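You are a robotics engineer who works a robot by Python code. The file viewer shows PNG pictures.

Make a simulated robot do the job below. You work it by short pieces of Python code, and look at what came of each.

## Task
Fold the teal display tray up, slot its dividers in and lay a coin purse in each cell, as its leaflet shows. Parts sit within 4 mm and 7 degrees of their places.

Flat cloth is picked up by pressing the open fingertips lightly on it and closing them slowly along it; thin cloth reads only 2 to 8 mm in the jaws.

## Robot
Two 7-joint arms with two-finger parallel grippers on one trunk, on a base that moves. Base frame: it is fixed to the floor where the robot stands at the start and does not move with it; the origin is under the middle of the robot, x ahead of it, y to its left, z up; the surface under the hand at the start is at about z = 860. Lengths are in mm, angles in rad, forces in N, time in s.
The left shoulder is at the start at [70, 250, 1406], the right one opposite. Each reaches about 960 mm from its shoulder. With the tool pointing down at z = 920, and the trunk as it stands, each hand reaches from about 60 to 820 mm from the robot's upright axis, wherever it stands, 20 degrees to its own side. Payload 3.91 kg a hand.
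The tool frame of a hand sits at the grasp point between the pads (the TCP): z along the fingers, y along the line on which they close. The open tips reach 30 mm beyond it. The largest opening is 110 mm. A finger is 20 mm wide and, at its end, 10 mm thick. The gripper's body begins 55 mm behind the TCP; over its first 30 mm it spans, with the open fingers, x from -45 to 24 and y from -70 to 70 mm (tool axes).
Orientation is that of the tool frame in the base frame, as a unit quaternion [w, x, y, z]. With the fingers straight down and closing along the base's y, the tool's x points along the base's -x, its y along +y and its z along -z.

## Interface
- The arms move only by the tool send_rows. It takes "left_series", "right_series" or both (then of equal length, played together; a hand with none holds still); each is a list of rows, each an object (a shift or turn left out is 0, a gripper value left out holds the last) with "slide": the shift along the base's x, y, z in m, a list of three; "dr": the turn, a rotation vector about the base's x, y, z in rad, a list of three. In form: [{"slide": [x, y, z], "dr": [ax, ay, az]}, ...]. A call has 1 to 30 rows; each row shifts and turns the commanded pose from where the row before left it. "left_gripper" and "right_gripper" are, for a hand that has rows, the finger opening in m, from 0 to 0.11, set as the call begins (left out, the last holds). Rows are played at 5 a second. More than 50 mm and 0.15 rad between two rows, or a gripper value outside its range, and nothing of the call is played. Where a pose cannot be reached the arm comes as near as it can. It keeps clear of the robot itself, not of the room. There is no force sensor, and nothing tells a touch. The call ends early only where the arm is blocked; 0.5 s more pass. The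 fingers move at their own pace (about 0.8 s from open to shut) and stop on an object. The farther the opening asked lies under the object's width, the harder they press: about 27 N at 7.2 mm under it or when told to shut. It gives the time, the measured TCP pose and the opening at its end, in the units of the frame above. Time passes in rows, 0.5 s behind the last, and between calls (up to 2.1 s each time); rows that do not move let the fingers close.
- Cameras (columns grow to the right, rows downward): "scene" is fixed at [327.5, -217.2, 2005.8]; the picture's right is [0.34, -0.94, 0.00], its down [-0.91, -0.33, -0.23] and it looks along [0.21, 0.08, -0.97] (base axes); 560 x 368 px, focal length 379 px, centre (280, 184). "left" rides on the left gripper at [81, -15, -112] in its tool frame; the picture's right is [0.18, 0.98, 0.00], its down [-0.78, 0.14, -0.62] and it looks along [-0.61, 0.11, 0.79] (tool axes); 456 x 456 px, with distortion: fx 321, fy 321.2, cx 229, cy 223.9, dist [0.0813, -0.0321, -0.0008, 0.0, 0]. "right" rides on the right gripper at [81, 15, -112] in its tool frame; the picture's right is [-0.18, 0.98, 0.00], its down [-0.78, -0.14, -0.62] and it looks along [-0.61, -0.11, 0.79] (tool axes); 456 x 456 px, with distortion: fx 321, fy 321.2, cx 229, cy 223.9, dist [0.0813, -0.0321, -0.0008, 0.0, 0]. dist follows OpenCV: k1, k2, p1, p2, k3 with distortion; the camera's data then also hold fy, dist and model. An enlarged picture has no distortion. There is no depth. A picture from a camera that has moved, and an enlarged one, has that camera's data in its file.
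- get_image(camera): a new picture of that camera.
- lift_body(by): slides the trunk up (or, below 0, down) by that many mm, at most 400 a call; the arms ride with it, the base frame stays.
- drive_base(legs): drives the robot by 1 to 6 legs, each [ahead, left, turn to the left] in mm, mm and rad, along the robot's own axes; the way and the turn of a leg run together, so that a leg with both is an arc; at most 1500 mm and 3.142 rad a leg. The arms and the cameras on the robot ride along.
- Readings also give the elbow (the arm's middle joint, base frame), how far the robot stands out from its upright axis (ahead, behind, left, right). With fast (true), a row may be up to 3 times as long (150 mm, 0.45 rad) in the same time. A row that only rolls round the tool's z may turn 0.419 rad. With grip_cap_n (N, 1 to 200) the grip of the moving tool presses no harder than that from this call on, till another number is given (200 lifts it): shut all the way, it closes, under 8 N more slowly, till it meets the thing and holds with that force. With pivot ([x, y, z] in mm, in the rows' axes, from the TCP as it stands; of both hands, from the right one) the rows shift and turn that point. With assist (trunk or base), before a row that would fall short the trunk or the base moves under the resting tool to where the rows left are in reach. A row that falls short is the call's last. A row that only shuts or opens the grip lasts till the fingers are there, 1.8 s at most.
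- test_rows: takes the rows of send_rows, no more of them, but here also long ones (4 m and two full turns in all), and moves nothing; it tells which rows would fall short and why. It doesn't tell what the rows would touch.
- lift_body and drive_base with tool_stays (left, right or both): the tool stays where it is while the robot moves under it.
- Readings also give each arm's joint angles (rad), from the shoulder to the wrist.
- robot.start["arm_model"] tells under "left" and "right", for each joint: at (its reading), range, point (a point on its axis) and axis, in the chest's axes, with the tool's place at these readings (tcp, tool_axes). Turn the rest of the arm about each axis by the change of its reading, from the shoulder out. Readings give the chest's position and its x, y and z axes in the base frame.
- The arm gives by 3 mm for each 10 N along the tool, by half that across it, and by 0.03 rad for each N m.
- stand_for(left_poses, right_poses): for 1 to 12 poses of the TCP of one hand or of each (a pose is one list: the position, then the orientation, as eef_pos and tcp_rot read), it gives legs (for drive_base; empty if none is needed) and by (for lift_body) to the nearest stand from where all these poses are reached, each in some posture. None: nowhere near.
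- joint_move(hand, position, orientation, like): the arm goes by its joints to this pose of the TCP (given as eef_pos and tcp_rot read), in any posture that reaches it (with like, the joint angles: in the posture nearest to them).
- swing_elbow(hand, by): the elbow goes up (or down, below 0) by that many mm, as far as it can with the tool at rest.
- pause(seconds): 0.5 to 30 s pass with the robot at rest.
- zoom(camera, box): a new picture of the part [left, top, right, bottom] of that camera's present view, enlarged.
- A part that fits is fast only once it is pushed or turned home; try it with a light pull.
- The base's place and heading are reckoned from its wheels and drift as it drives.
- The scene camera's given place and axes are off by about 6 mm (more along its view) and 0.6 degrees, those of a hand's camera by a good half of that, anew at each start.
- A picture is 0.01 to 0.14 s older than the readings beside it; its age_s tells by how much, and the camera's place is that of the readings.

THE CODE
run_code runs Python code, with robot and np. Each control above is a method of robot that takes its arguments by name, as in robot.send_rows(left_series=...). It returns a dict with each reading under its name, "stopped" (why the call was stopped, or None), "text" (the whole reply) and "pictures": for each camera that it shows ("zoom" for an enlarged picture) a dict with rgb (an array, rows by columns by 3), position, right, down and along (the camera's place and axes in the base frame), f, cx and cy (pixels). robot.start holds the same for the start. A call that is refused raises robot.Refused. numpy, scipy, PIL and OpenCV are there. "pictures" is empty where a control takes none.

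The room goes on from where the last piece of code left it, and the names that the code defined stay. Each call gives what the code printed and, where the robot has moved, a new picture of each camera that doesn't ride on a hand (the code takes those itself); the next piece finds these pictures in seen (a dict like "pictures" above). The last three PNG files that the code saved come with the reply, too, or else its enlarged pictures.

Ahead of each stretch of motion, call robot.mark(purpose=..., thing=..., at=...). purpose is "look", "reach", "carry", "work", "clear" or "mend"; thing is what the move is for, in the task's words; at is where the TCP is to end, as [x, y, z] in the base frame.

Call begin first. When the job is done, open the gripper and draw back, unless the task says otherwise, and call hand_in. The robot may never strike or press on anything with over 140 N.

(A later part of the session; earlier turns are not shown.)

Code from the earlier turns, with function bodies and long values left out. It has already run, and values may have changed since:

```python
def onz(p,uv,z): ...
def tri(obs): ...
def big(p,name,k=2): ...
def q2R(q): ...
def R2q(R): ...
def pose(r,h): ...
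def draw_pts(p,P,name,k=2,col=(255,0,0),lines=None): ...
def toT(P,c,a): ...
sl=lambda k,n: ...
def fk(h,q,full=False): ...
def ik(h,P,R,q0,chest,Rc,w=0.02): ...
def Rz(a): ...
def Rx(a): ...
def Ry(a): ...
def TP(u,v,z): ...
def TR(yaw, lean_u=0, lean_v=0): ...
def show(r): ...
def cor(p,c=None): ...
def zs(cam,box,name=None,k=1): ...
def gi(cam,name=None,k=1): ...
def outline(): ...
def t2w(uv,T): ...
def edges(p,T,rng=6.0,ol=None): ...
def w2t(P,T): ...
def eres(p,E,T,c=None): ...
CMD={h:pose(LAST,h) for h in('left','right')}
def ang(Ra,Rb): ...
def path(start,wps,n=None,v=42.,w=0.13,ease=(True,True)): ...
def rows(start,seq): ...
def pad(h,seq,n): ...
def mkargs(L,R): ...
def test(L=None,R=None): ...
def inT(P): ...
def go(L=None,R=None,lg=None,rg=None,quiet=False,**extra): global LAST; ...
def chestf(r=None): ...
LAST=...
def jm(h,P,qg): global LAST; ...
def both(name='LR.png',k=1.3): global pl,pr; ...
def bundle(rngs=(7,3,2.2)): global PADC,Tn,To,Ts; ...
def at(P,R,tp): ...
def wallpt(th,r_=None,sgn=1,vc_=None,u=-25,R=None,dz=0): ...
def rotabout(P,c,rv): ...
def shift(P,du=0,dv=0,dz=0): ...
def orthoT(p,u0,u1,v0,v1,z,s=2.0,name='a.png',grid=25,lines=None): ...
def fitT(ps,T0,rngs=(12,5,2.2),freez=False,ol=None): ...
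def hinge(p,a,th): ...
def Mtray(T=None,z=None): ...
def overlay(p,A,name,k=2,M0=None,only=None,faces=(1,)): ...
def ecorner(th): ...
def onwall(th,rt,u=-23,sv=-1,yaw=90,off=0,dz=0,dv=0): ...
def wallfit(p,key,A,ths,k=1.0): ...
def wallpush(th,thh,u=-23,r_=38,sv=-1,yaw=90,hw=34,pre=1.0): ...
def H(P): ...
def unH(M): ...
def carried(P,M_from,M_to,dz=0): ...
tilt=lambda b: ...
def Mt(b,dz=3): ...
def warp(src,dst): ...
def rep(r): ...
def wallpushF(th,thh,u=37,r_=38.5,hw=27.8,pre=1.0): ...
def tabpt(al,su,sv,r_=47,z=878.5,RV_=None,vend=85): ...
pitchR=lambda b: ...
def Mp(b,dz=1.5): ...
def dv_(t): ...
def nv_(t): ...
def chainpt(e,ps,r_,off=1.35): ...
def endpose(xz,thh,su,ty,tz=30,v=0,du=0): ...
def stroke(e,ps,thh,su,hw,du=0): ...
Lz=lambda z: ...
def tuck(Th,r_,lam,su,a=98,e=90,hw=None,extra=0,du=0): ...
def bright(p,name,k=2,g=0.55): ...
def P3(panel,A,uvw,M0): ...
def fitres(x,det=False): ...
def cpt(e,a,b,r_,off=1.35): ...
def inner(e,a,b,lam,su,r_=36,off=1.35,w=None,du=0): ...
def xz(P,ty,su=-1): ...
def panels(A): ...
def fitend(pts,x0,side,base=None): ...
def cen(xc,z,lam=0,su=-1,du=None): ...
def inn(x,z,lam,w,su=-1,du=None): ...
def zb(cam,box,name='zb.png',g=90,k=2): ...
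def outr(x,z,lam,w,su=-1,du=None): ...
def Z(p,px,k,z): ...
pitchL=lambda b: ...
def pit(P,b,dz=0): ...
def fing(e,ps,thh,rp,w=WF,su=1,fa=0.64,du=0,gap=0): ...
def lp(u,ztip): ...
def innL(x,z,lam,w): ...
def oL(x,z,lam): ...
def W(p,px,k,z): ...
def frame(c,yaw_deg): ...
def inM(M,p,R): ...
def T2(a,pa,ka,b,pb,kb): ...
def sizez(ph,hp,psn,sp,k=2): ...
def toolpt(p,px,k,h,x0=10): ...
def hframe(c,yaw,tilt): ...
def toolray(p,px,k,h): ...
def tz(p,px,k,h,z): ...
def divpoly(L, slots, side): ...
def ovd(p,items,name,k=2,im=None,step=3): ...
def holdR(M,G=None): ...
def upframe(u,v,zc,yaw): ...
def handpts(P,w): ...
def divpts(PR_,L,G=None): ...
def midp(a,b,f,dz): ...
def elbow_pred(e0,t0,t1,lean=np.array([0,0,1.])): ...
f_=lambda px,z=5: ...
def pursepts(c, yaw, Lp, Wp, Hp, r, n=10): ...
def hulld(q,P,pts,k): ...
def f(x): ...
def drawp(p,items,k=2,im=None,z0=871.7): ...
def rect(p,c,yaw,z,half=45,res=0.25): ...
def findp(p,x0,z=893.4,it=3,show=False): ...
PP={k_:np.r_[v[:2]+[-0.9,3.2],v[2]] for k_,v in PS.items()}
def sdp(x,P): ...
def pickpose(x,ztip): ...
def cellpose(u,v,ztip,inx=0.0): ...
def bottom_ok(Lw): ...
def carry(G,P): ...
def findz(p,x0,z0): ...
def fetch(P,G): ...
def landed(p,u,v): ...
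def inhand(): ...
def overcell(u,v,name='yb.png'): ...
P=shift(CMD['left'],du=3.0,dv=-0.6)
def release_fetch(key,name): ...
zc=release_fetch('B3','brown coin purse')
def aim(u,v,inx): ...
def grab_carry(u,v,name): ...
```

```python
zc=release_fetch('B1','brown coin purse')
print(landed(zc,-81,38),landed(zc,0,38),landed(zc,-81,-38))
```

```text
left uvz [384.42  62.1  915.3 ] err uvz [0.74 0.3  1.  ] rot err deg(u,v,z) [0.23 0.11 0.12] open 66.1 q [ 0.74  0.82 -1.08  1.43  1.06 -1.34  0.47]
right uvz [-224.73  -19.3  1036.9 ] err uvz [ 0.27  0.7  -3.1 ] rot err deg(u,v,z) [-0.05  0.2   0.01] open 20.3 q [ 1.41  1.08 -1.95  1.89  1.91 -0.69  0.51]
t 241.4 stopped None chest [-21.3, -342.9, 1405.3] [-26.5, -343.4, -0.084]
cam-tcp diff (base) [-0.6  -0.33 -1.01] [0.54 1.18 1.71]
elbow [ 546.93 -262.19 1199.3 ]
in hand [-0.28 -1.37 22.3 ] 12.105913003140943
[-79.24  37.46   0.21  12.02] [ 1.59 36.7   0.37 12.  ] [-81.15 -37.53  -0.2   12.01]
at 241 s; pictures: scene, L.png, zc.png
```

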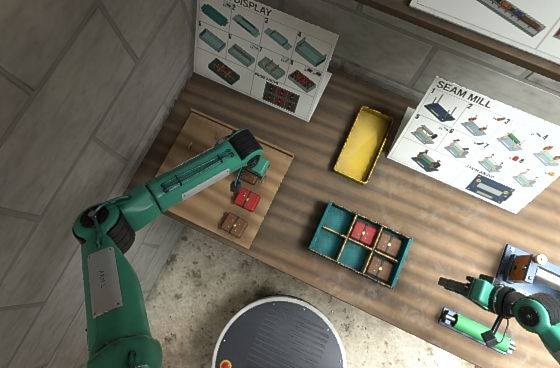

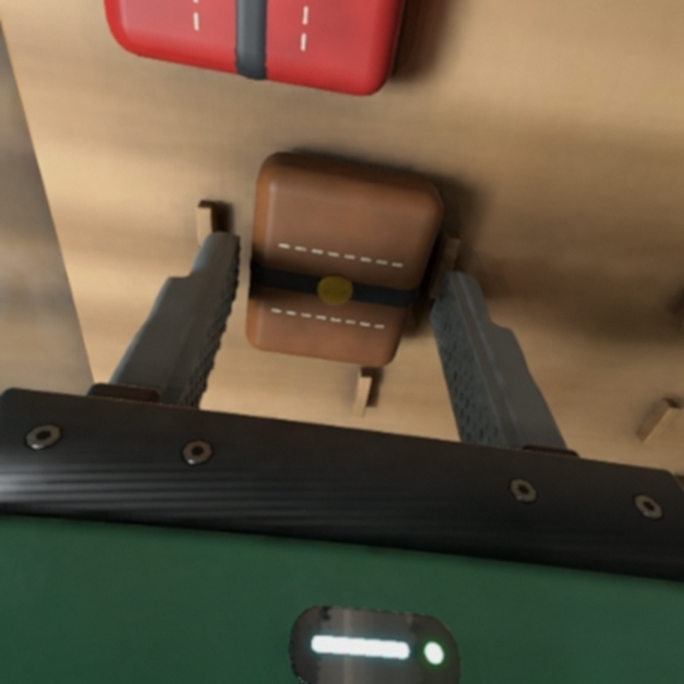

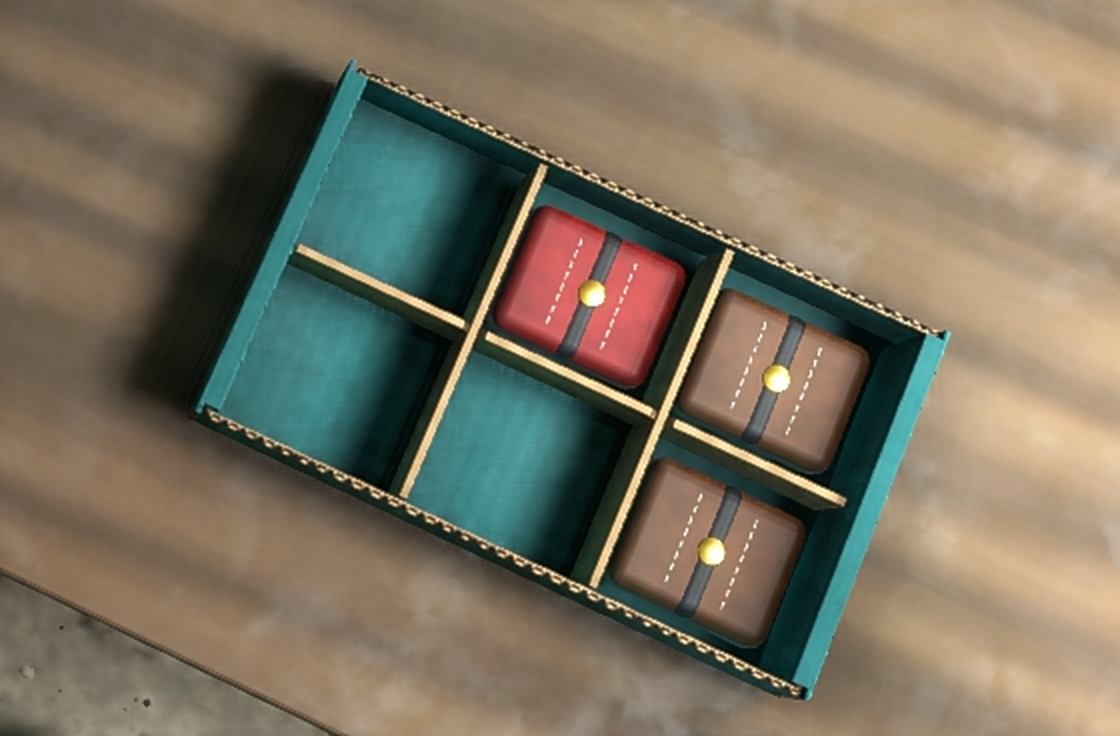

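```python
yb=grab_carry(80.7,37.8,'brown coin purse')
```

```text
opening 55.2 in hand [-0.17  0.47 22.3 ] 12.084793634770541
left uvz [ 80.31  38.04 940.9 ] err uvz [-0.06  0.84  0.4 ] rot err deg(u,v,z) [0.   0.   0.24] open 55.2 q [ 0.94  0.38 -1.4   1.51  0.99 -1.46 -0.48]
right uvz [-226.61  -19.01 1039.  ] err uvz [-1.61  0.99 -1.  ] rot err deg(u,v,z) [-0.05  0.2   0.01] open 20.3 q [ 1.41  1.08 -1.95  1.89  1.91 -0.69  0.51]
t 248.2 stopped None chest [-21.5, -342.9, 1405.9] [-26.5, -343.4, -0.084]
cam-tcp diff (base) [ 0.81  0.41 -0.7 ] [-0.66  0.48 -0.29]
purse [80.97 39.55  0.  ] 0.42415994163814297 12.035470986217296
at 248 s; pictures: scene, yb.png
```

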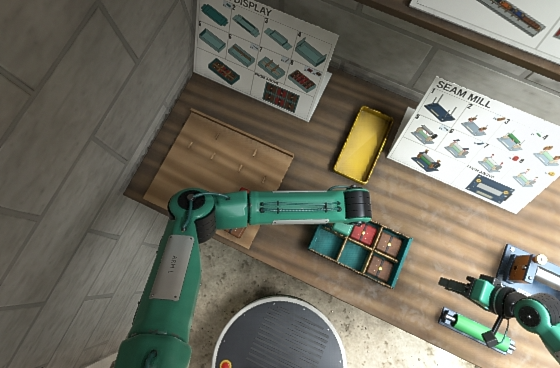

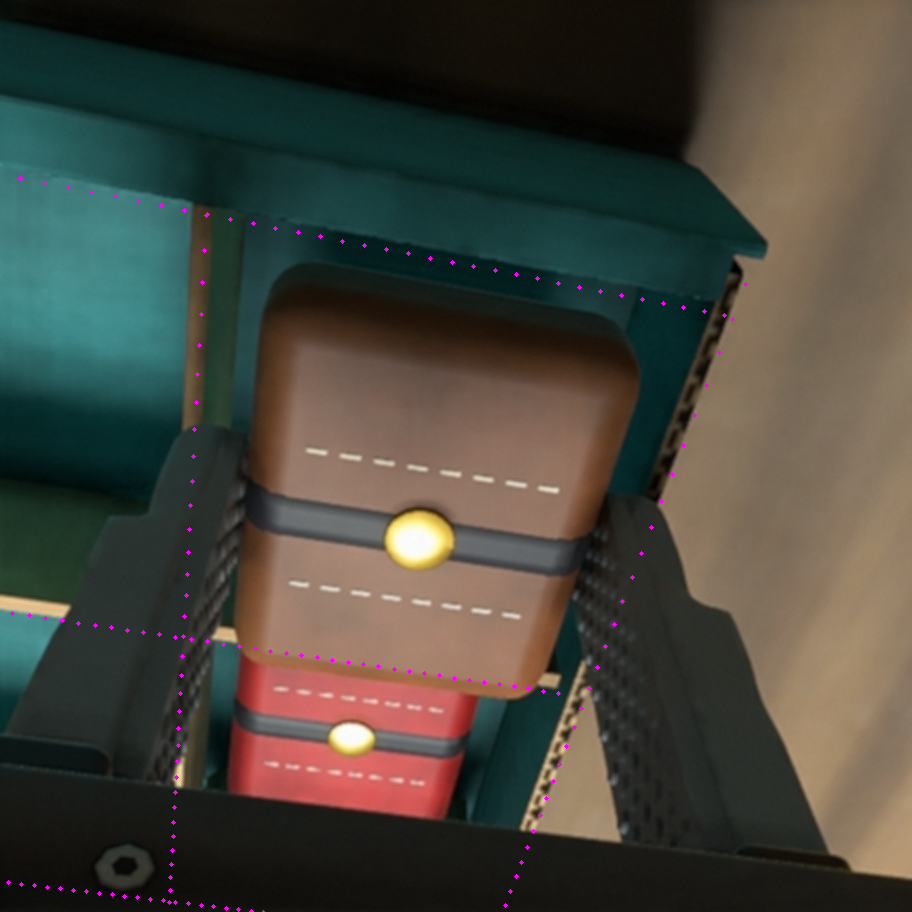

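```python
zc=release_fetch('R2','red coin purse')
print(landed(zc,81,38))
```

```text
left uvz [357.18 -19.22 915.6 ] err uvz [0.69 1.46 1.3 ] rot err deg(u,v,z) [ 0.08 -0.08  0.01] open 66.2 q [ 0.81  0.97 -1.36  1.71  1.08 -1.22 -0.82]
right uvz [-224.46  -18.63 1039.1 ] err uvz [ 0.54  1.37 -0.9 ] rot err deg(u,v,z) [-0.05  0.2   0.01] open 20.3 q [ 1.41  1.08 -1.95  1.89  1.91 -0.69  0.51]
t 252.3 stopped None chest [-23.2, -341.5, 1406.7] [-26.5, -343.4, -0.084]
cam-tcp diff (base) [ 0.26 -1.94 -0.3 ] [-1.06  0.78 -0.29]
elbow [ 582.37 -285.97 1243.5 ]
in hand [-1.63 -0.81 22.3 ] 11.97027901408132
[80.98 38.33  0.39 12.01]
at 252 s; pictures: scene, L.png, zc.png
```

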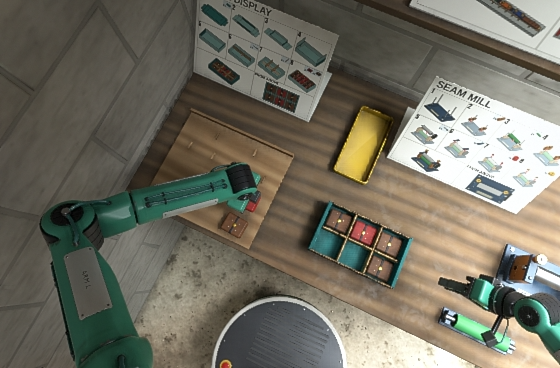

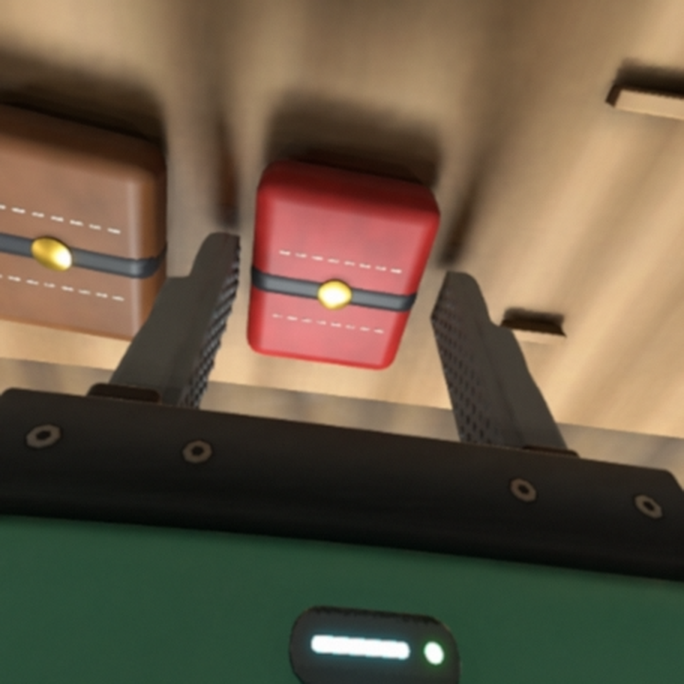

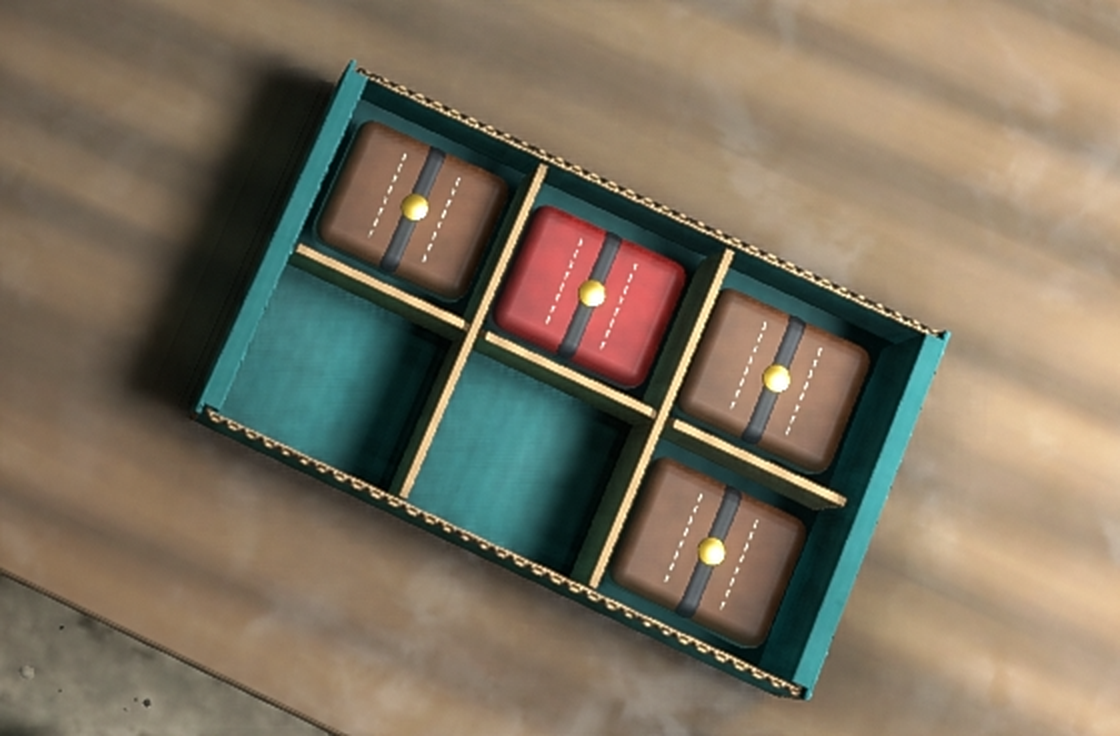

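```python
yb=grab_carry(0,-37.8,'red coin purse')
```

```text
opening 55.2 in hand [-2.62  0.85 22.29] 11.982800123662392
left uvz [  2.74 -38.16 940.7 ] err uvz [0.62 0.24 0.2 ] rot err deg(u,v,z) [-0.24  0.09 -0.08] open 55.2 q [ 0.89  0.28 -1.45  1.62  0.91 -1.52 -0.27]
right uvz [-225.77  -19.6  1038.1 ] err uvz [-0.77  0.4  -1.9 ] rot err deg(u,v,z) [-0.05  0.2   0.01] open 20.3 q [ 1.41  1.08 -1.96  1.89  1.91 -0.69  0.51]
t 257.7 stopped None chest [-22.7, -344.7, 1405.5] [-26.5, -343.4, -0.084]
cam-tcp diff (base) [ 1.33  0.61 -0.47] [0.44 0.98 1.41]
purse [  0.97 -35.87   0.  ] 0.0695889393722906 11.977890855755621
at 258 s; pictures: scene, yb.png
```

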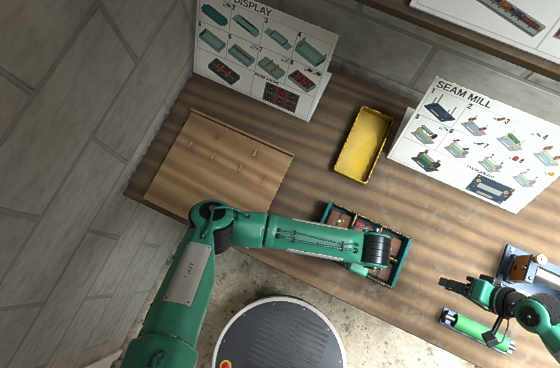

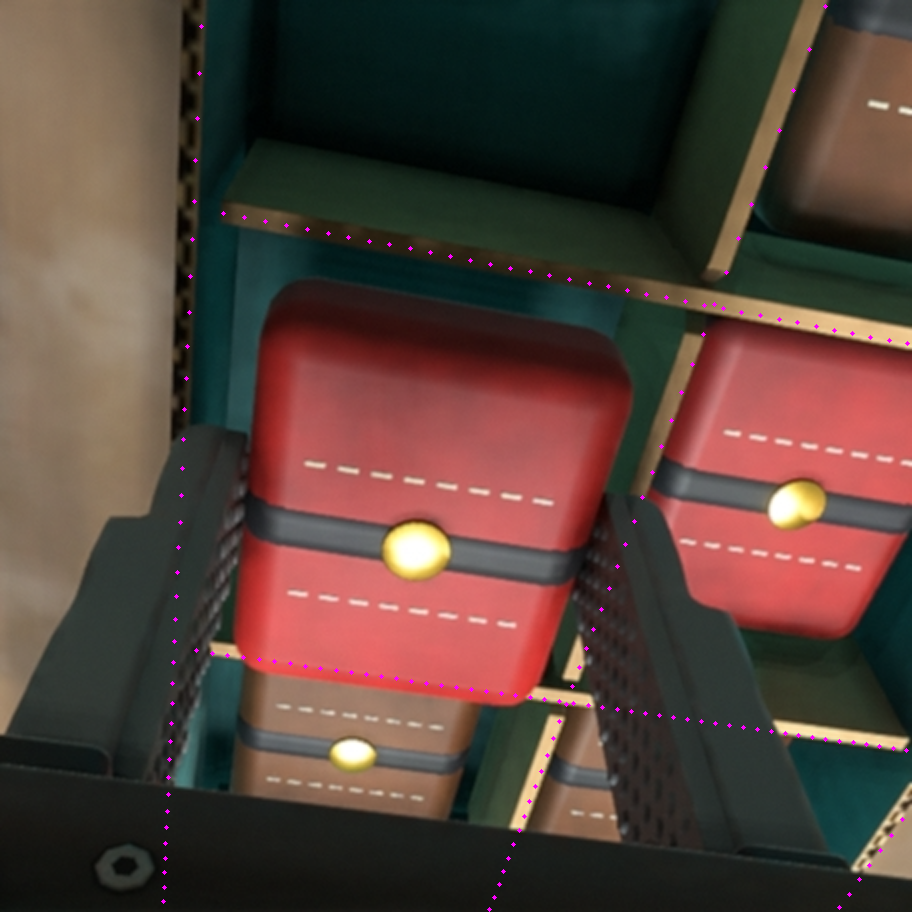

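```python
zc=release_fetch('B4','brown coin purse')
print(landed(zc,0,-38))
```

```text
left uvz [ 357.2  -106.29  914.9 ] err uvz [ 1.05 -0.52  0.6 ] rot err deg(u,v,z) [-0.08 -0.08  0.04] open 66.0 q [ 0.75  1.11 -1.43  1.94  0.98 -1.16 -0.72]
right uvz [-226.84  -19.28 1038.6 ] err uvz [-1.84  0.72 -1.4 ] rot err deg(u,v,z) [-0.05  0.2   0.01] open 20.3 q [ 1.42  1.08 -1.95  1.89  1.91 -0.69  0.51]
t 262.0 stopped None chest [-23.3, -341.6, 1403.7] [-26.5, -343.4, -0.084]
cam-tcp diff (base) [-0.15 -1.04 -1.17] [-0.06  3.08 -0.59]
elbow [ 612.31 -325.97 1262.2 ]
in hand [-2.82 -0.88 22.3 ] 12.05078237248815
[  0.64 -37.66   0.21  12.01]
at 262 s; pictures: scene, L.png, zc.png
```

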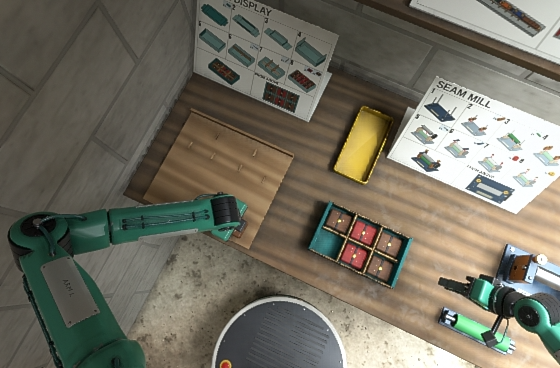

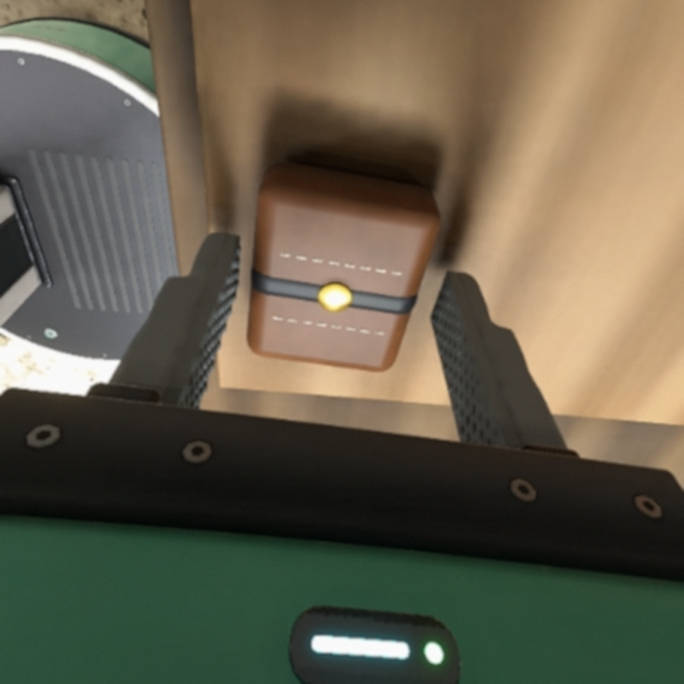

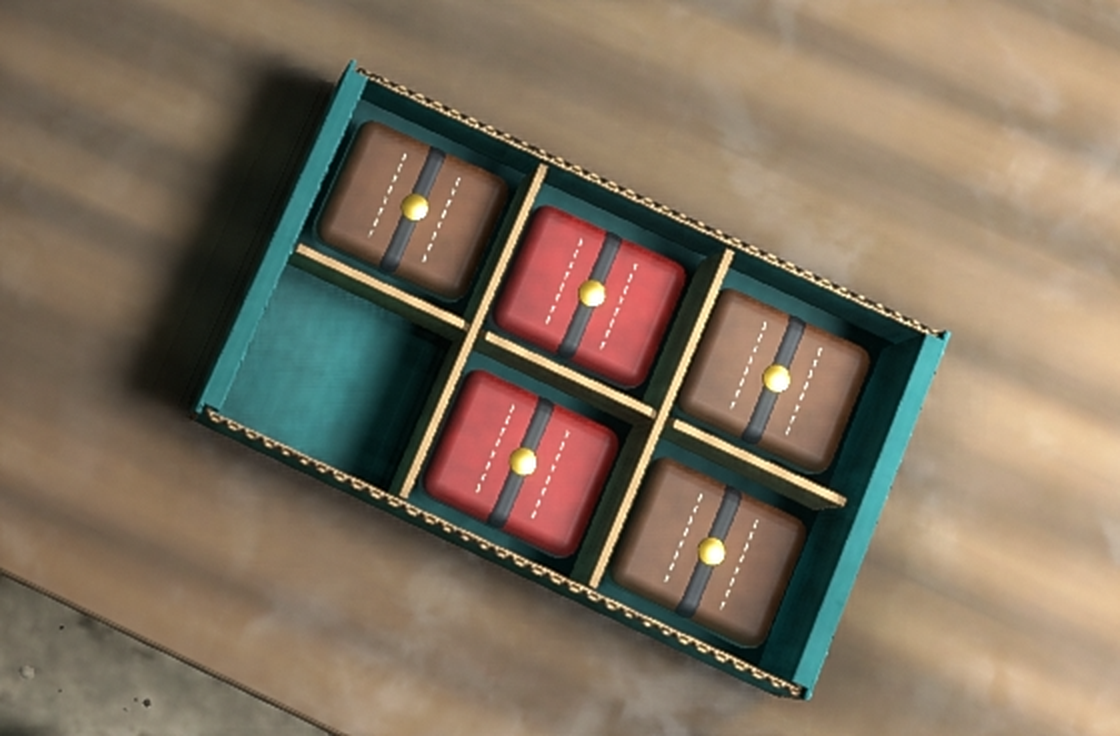

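```python
zr=zs('right',[350,0,440,70],'zr.png',2)
yb=grab_carry(80.7,-37.8,'brown coin purse')
```

```text
opening 55.4 in hand [-2.09  0.92 22.3 ] 11.990600394487842
left uvz [ 83.07 -38.15 940.9 ] err uvz [0.78 0.25 0.4 ] rot err deg(u,v,z) [-0.09 -0.08 -0.24] open 55.4 q [ 0.88  0.46 -1.44  1.74  0.93 -1.49 -0.33]
right uvz [-227.05  -19.36 1038.5 ] err uvz [-2.05  0.64 -1.5 ] rot err deg(u,v,z) [-0.05  0.2   0.01] open 20.3 q [ 1.41  1.08 -1.95  1.89  1.91 -0.69  0.51]
t 266.8 stopped None chest [-21.6, -344.6, 1406.3] [-26.5, -343.4, -0.084]
cam-tcp diff (base) [-0.13 -0.41  0.03] [1.34 1.58 0.61]
purse [ 80.87 -37.31   0.  ] -0.2440452202336667 11.981013276473128
at 267 s; pictures: scene, zr.png, yb.png
```

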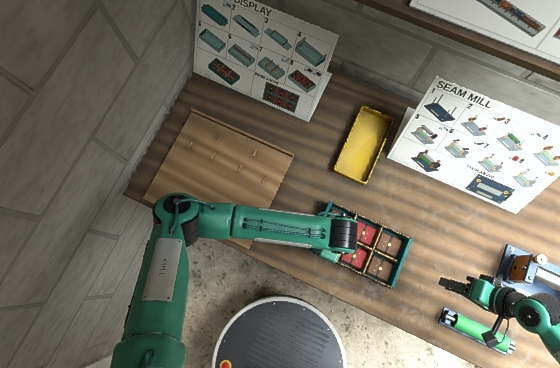

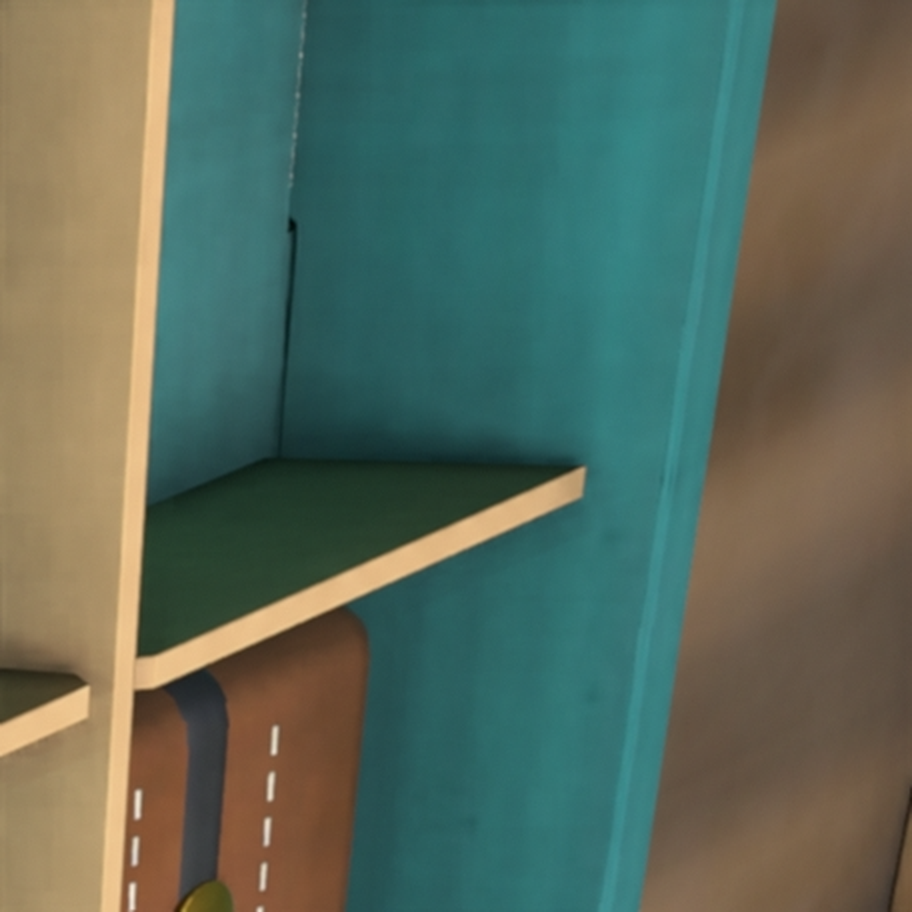

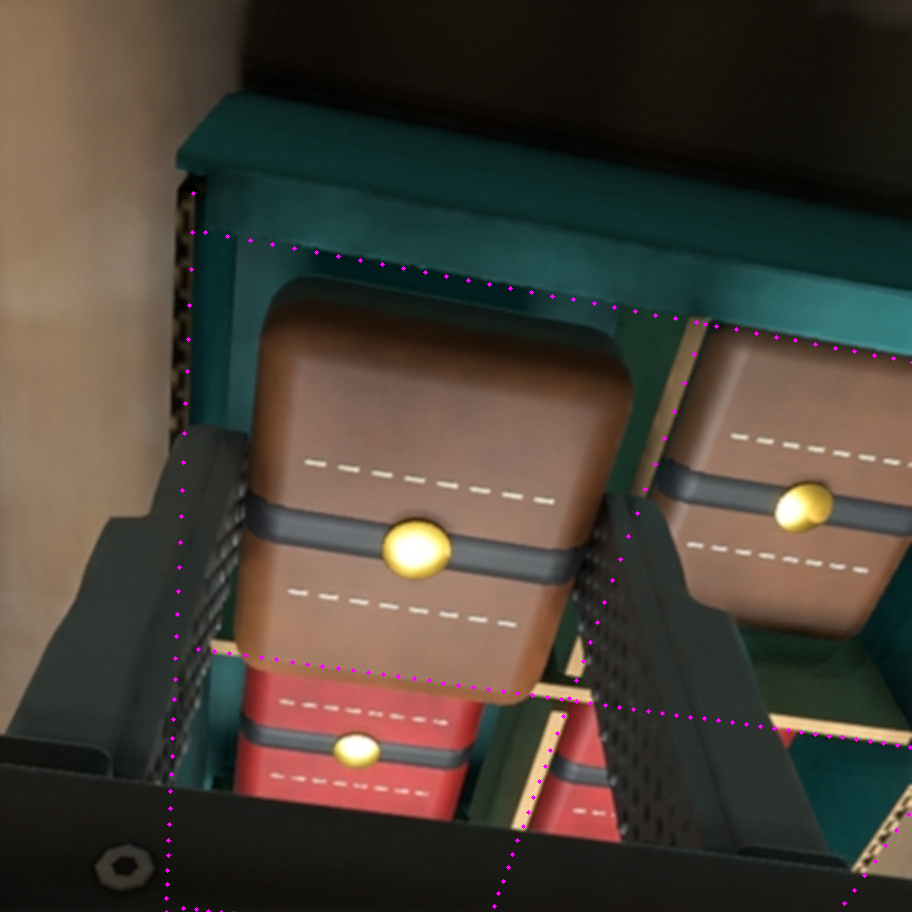

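```python
C=CMD['left']; PK=(TP(270,-20,1050),C[1])
Lw=[C,C]+path(C,[shift(C,dz=22),shift(C,du=45,dz=60),PK],v=42)
test(L=Lw)
robot.mark(purpose='clear',thing='brown coin purse',at=[float(x) for x in PK[0]])
go(L=Lw,lg=68)
zc=zs('scene',[296,192,422,294],'zc.png',2)
for u,v in [(-81,38),(0,38),(81,38),(-81,-38),(0,-38),(81,-38)]: print((u,v),landed(zc,u,v))
both('LR.png')
```

```text
10 rows: every row is in reach
left uvz [ 271.55  -19.99 1050.6 ] err uvz [1.55 0.01 0.6 ] rot err deg(u,v,z) [-0.16  0.01  0.17] open 68.0 q [ 0.99  0.92 -1.29  1.96  1.18 -1.52 -0.58]
right uvz [-225.39  -18.93 1039.5 ] err uvz [-0.39  1.07 -0.5 ] rot err deg(u,v,z) [-0.05  0.2   0.01] open 20.3 q [ 1.42  1.09 -1.95  1.89  1.91 -0.69  0.52]
t 269.9 stopped None chest [-22.9, -342.6, 1404.6] [-26.5, -343.4, -0.084]
cam-tcp diff (base) [2.22 0.19 0.53] [-0.66  0.78 -1.49]
(-81, 38) [-79.24  37.47   0.19  12.02]
(0, 38) [ 1.59 36.72  0.39 12.  ]
(81, 38) [80.99 38.27  0.38 12.01]
(-81, -38) [-81.15 -37.54  -0.19  12.01]
(0, -38) [  0.64 -37.66   0.2   12.01]
(81, -38) [ 81.25 -37.15   0.33  12.01]
at 270 s; pictures: scene, zc.png, LR.png
```

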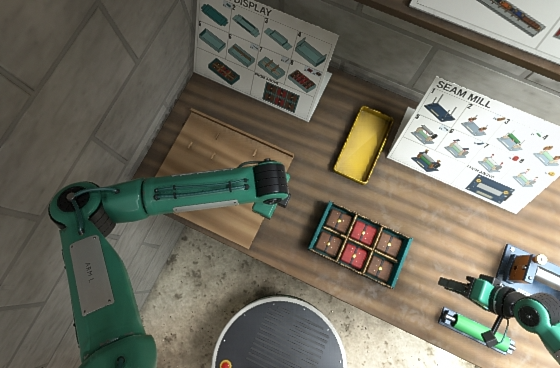

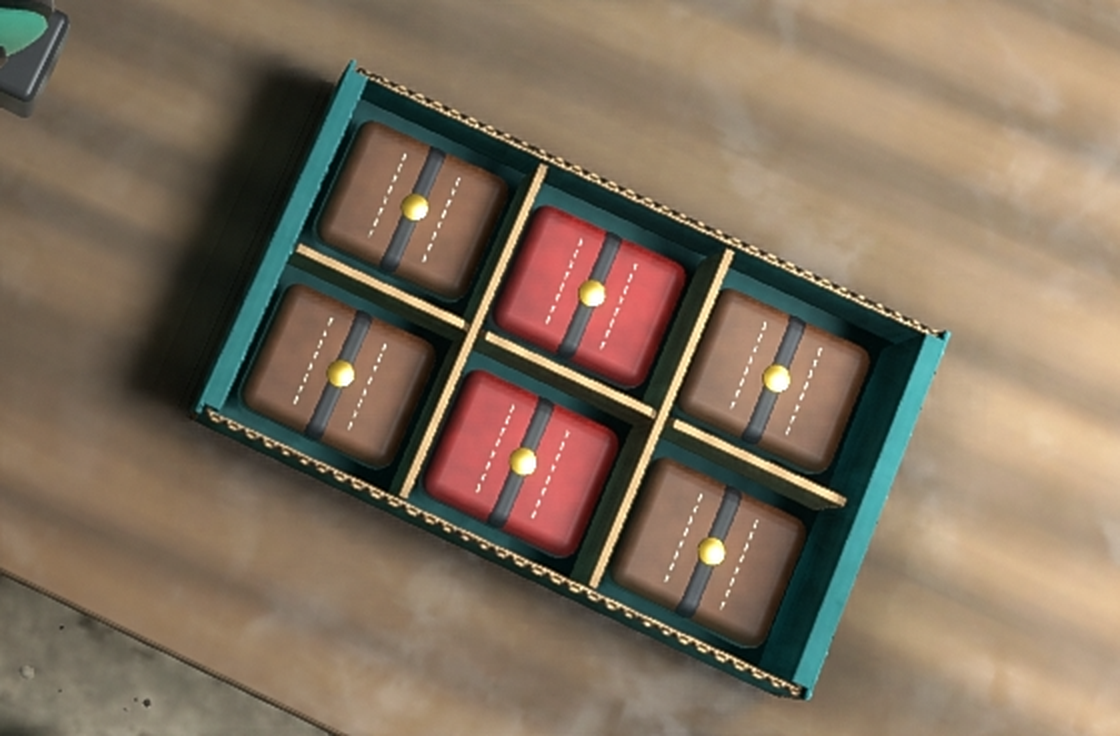

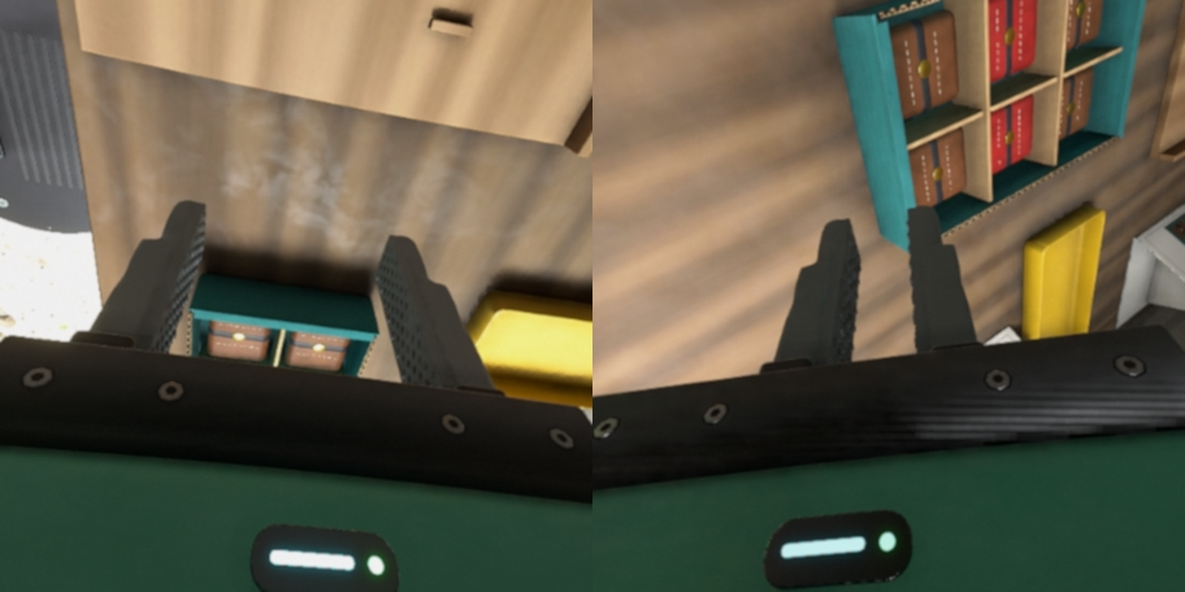

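Request:
hand_in()

```text
Handed in.
```

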